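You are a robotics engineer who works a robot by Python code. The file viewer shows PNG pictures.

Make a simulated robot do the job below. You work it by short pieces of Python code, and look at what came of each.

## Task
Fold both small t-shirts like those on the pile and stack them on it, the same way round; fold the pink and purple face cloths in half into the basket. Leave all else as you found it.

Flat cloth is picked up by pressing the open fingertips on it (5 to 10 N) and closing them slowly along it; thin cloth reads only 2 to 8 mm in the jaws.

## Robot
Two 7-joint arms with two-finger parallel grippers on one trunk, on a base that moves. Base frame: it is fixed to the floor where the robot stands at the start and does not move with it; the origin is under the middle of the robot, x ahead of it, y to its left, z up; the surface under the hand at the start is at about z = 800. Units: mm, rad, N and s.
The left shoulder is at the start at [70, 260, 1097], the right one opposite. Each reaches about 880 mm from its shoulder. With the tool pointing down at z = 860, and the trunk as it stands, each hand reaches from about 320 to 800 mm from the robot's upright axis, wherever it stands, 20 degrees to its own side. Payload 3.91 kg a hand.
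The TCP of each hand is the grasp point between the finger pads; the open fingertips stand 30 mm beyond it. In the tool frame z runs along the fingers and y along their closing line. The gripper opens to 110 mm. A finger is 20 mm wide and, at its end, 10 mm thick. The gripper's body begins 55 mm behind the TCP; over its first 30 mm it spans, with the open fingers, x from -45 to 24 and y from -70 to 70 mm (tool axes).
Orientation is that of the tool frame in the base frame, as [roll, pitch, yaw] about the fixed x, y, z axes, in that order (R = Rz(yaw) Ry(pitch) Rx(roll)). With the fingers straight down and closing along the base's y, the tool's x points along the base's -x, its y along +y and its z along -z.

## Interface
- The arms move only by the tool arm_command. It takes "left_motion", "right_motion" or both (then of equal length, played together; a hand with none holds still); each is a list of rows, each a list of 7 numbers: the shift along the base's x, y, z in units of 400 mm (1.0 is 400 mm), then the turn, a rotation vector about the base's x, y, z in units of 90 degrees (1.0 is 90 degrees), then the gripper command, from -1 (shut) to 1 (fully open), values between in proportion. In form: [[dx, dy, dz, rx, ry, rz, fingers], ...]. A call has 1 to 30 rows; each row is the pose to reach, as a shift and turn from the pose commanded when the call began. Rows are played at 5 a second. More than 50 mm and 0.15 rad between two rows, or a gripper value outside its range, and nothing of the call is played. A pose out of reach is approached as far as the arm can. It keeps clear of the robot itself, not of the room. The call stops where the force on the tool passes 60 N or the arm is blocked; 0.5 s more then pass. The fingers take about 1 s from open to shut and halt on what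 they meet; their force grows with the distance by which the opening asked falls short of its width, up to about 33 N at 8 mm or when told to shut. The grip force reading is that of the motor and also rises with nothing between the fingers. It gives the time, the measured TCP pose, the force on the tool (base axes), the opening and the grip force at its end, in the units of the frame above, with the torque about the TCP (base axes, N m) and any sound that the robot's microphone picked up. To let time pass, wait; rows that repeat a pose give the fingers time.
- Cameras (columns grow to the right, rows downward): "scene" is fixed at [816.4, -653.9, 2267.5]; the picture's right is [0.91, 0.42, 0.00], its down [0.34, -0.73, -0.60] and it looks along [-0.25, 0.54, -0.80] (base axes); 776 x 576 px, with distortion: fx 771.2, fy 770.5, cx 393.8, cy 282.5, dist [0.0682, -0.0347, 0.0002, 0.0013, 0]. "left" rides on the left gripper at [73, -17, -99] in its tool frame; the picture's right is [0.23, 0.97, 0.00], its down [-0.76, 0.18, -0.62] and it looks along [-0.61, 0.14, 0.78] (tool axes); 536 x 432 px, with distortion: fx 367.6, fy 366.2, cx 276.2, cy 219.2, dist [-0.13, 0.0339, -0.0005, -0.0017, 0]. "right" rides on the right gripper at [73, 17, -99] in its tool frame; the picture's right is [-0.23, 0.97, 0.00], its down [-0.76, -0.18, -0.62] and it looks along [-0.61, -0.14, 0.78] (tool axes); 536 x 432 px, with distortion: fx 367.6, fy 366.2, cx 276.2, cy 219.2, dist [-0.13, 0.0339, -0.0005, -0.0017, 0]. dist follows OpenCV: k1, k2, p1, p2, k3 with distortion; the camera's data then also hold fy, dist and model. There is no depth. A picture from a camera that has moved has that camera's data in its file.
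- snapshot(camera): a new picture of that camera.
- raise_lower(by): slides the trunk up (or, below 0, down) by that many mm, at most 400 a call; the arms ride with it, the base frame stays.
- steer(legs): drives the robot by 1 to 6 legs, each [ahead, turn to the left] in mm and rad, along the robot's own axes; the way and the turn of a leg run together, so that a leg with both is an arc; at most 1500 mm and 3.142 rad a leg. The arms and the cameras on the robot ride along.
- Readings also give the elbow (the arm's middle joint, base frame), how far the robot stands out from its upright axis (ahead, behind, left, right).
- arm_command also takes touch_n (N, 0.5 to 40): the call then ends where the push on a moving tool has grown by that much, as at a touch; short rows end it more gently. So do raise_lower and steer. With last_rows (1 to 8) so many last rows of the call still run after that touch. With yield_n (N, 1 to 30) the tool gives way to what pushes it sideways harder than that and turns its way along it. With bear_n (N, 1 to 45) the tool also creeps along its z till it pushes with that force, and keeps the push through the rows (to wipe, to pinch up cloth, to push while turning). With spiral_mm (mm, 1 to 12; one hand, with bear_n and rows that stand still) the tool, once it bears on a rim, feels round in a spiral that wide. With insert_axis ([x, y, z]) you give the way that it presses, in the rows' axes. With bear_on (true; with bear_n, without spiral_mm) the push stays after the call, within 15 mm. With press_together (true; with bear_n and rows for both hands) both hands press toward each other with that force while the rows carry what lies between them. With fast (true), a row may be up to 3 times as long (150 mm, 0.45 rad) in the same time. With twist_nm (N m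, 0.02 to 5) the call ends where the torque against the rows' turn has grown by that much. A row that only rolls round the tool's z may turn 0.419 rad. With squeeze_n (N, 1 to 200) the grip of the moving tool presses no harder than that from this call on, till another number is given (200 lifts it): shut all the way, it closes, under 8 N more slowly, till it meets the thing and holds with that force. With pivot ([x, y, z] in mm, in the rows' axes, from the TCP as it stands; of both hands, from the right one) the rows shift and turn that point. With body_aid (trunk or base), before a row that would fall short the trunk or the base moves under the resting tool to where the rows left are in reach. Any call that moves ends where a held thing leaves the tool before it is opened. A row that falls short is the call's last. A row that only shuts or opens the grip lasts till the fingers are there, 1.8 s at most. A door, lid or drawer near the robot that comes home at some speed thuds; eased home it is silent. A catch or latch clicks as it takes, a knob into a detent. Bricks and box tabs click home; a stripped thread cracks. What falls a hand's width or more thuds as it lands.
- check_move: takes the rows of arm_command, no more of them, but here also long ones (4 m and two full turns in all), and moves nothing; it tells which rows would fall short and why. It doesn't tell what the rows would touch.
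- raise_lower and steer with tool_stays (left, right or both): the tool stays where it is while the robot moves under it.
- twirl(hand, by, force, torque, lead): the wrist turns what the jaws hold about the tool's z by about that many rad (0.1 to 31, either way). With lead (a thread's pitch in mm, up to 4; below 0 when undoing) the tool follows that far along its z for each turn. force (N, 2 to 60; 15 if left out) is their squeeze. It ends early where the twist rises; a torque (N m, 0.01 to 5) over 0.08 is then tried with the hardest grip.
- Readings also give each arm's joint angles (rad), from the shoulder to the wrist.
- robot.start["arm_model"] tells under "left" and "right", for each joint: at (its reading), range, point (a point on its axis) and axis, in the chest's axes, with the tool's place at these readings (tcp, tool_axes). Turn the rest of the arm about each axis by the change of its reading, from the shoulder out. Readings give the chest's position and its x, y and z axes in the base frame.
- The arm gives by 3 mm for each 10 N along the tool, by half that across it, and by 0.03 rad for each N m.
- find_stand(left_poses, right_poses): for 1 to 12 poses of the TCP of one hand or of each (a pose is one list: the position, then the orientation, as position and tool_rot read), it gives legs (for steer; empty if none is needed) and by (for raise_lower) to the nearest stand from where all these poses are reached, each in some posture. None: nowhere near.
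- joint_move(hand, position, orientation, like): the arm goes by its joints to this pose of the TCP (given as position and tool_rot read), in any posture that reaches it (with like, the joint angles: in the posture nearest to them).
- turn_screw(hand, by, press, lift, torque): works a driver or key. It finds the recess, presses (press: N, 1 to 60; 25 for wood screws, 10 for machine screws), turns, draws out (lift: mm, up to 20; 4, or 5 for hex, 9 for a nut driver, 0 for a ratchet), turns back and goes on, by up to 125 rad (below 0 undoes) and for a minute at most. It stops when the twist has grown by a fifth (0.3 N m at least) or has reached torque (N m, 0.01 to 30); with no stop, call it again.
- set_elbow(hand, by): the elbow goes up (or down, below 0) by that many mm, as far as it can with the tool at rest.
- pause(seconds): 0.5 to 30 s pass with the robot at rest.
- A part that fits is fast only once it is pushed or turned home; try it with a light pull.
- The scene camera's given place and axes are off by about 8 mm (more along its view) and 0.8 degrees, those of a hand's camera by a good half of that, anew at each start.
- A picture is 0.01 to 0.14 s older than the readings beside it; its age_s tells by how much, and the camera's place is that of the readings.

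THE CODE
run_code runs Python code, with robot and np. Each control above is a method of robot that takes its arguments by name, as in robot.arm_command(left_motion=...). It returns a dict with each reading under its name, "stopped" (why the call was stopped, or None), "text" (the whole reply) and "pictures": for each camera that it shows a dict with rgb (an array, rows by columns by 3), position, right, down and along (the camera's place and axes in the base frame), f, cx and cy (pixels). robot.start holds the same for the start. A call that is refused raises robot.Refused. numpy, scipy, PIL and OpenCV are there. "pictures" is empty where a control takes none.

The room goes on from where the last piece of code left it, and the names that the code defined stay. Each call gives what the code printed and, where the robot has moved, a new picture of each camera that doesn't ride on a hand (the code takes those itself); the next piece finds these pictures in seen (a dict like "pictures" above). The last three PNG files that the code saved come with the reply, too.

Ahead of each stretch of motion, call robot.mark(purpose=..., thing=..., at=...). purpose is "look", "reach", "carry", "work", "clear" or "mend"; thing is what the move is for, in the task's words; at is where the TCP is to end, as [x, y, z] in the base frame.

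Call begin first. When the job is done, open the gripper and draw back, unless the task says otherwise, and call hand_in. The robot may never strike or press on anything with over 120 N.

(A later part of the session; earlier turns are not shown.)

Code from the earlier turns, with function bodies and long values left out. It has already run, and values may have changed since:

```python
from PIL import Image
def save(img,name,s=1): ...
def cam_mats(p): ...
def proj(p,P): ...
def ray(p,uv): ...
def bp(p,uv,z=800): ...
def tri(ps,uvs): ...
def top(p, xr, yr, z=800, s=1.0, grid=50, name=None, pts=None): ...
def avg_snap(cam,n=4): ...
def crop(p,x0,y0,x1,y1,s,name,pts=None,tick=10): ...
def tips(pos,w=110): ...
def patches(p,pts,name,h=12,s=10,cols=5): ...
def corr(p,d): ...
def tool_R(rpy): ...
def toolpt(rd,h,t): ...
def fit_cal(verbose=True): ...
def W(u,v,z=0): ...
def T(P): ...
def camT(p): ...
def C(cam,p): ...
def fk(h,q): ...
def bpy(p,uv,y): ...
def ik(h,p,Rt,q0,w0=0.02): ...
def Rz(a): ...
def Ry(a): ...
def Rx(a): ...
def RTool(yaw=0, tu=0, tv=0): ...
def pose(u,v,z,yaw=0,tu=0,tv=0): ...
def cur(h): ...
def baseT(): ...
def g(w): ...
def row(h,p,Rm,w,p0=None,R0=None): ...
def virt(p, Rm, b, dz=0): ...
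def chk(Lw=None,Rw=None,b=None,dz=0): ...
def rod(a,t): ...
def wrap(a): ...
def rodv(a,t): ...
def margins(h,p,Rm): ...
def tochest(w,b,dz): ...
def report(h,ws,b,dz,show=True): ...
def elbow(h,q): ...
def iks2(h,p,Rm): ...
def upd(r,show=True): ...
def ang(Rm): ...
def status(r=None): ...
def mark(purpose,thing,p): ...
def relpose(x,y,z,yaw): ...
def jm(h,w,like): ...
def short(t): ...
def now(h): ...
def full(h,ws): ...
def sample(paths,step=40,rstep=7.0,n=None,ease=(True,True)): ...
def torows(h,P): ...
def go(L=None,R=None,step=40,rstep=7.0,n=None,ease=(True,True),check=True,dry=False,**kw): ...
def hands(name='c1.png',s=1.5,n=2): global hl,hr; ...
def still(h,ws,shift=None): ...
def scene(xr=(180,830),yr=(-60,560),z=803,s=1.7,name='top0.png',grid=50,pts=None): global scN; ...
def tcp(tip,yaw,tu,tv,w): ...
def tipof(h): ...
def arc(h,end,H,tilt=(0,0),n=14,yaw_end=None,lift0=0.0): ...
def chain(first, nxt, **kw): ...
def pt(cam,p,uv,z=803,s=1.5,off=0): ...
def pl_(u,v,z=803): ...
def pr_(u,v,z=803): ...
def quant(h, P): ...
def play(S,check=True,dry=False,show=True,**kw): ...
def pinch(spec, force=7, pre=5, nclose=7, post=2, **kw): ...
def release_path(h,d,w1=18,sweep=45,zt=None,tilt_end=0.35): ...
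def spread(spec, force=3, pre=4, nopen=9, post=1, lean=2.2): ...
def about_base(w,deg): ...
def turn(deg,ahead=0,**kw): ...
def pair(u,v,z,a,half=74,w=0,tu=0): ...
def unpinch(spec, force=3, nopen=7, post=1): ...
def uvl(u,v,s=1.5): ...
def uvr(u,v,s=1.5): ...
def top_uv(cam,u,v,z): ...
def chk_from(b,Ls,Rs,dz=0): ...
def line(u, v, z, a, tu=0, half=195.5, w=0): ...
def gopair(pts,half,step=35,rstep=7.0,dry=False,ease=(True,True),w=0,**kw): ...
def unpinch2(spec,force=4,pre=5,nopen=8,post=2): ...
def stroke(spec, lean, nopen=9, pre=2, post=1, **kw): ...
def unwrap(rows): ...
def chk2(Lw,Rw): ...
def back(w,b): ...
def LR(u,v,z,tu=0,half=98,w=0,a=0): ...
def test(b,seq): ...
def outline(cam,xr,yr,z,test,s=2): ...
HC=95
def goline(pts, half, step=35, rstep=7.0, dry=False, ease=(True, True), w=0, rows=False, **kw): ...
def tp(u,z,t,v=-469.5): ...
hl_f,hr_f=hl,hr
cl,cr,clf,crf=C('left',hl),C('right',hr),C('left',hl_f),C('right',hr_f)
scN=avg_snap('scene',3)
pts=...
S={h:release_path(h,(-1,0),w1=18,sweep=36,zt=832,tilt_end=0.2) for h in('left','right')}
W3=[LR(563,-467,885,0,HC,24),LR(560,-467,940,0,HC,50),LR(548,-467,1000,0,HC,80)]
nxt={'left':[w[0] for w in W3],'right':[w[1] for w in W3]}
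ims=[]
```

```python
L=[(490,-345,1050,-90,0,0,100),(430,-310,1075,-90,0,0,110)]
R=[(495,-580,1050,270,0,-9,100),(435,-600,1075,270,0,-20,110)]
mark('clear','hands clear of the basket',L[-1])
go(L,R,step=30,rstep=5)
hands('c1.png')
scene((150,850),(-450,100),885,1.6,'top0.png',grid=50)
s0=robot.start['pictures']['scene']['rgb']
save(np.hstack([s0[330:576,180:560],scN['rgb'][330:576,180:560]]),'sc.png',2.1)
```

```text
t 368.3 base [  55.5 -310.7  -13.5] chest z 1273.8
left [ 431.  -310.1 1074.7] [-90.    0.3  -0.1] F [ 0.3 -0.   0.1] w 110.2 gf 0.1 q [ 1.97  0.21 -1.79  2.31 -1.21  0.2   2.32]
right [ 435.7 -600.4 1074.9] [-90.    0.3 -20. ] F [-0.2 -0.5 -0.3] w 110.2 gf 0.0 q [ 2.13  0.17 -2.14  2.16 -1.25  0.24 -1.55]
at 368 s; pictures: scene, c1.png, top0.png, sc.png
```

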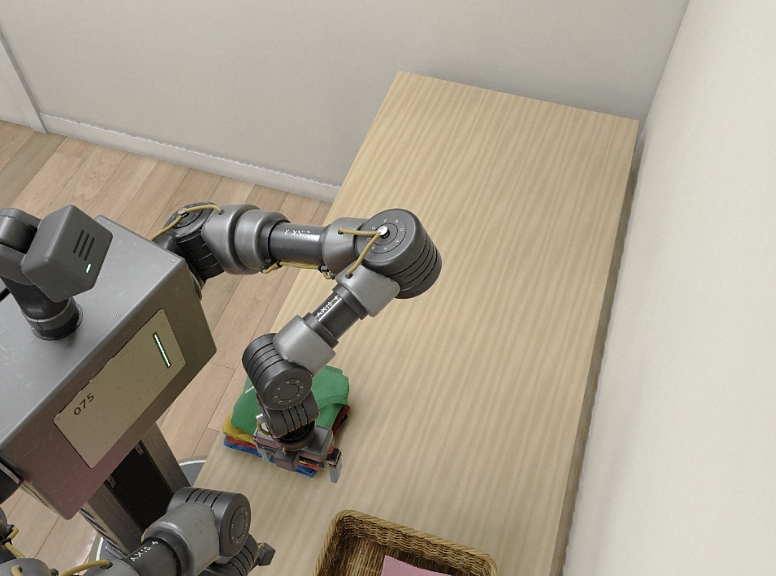

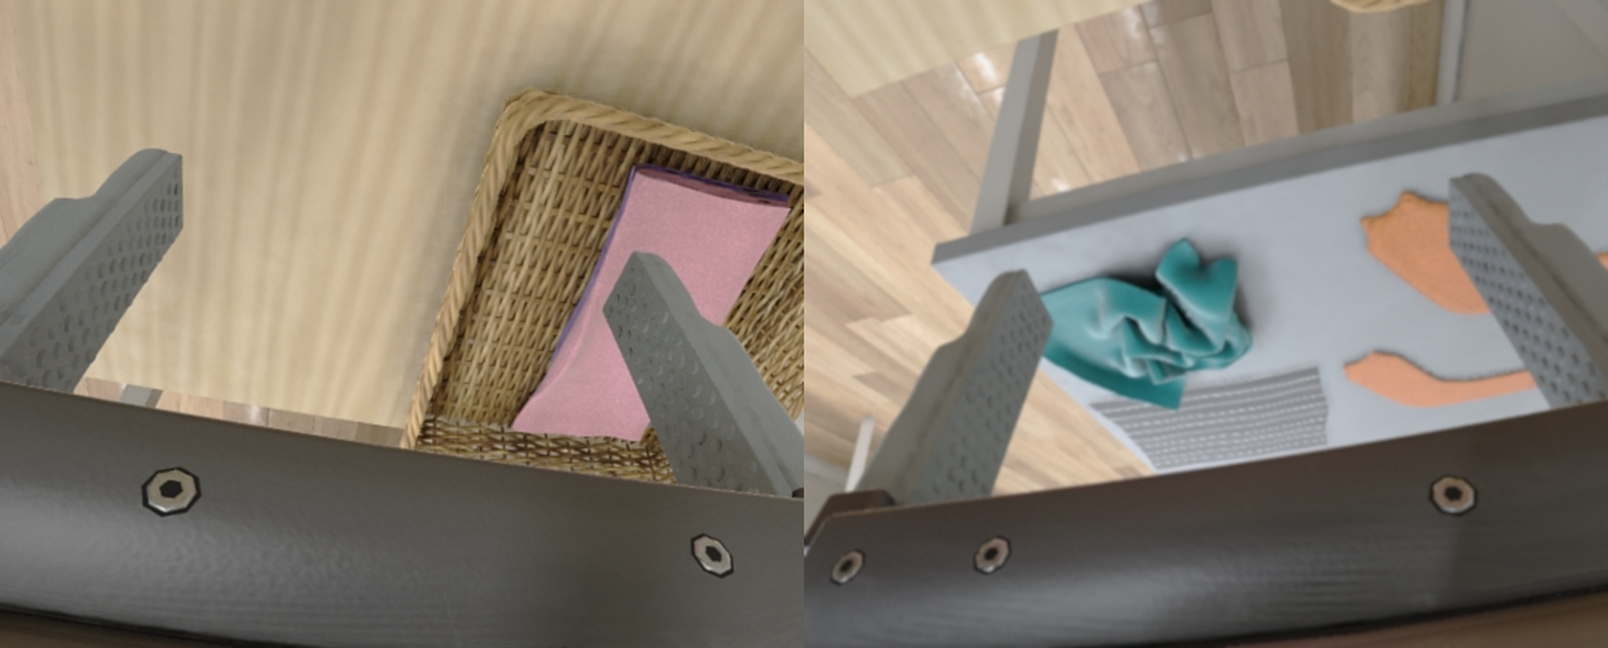

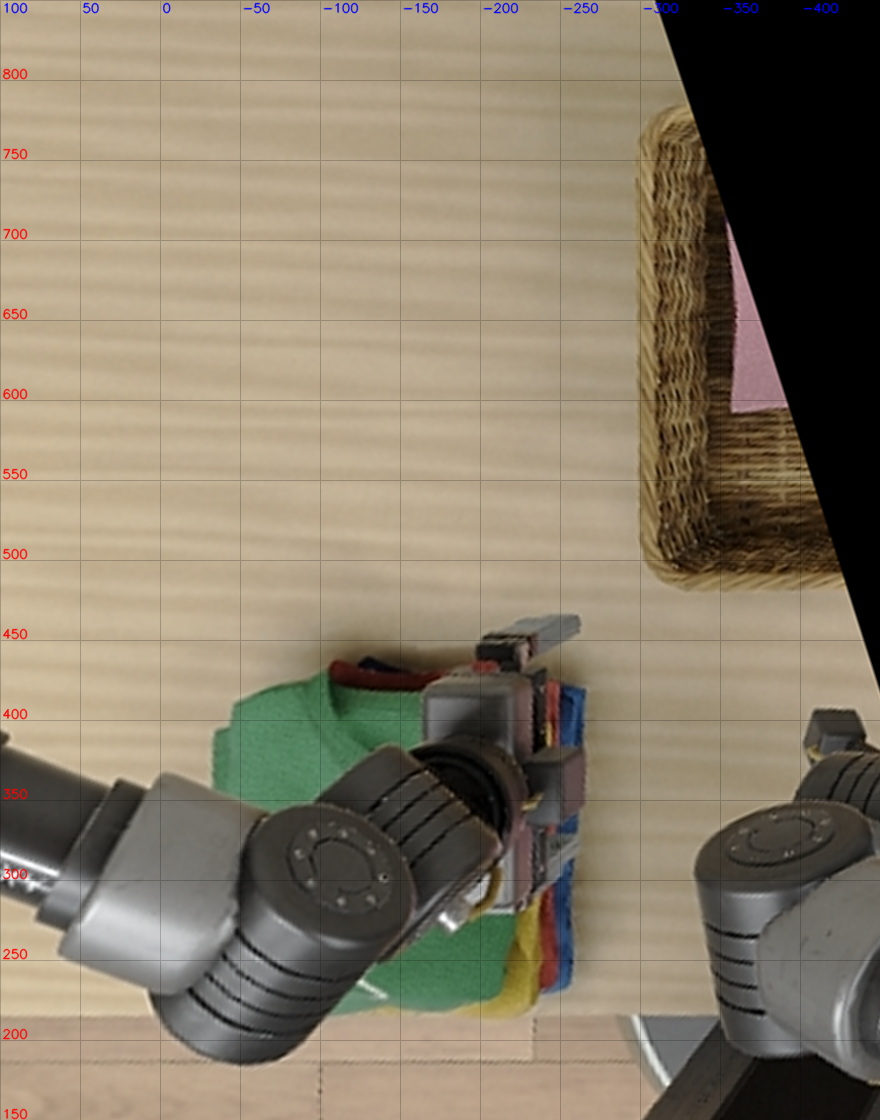

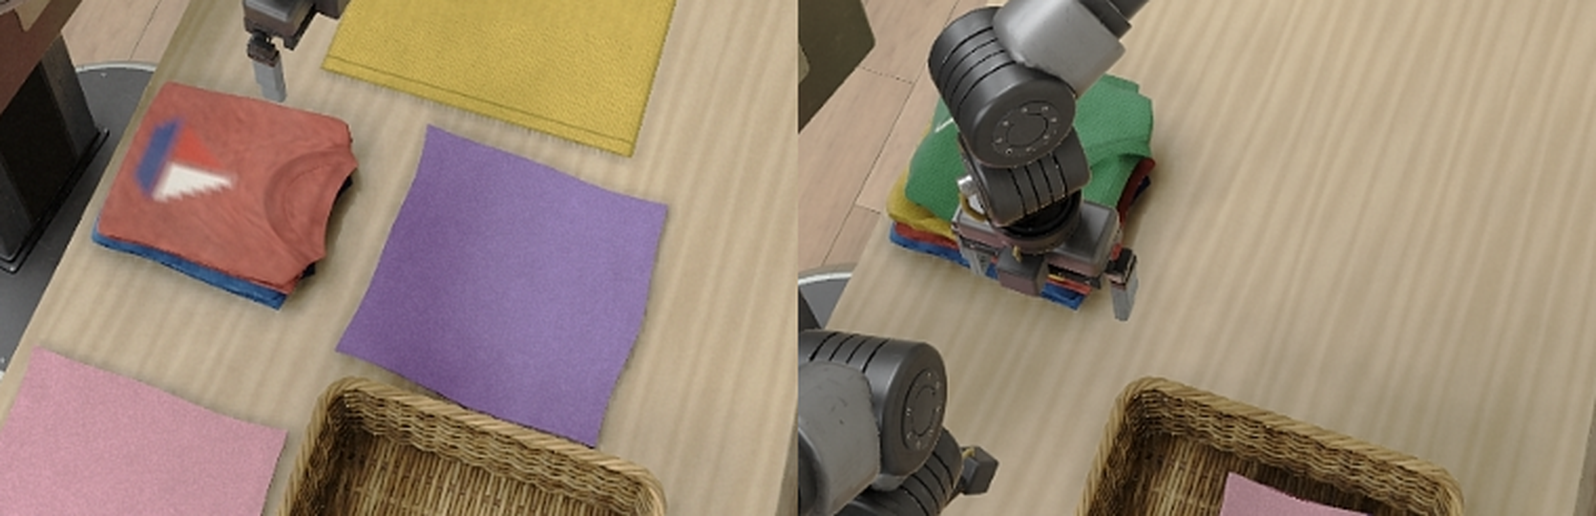

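Request:
hand_in()

```text
Handed in.
```

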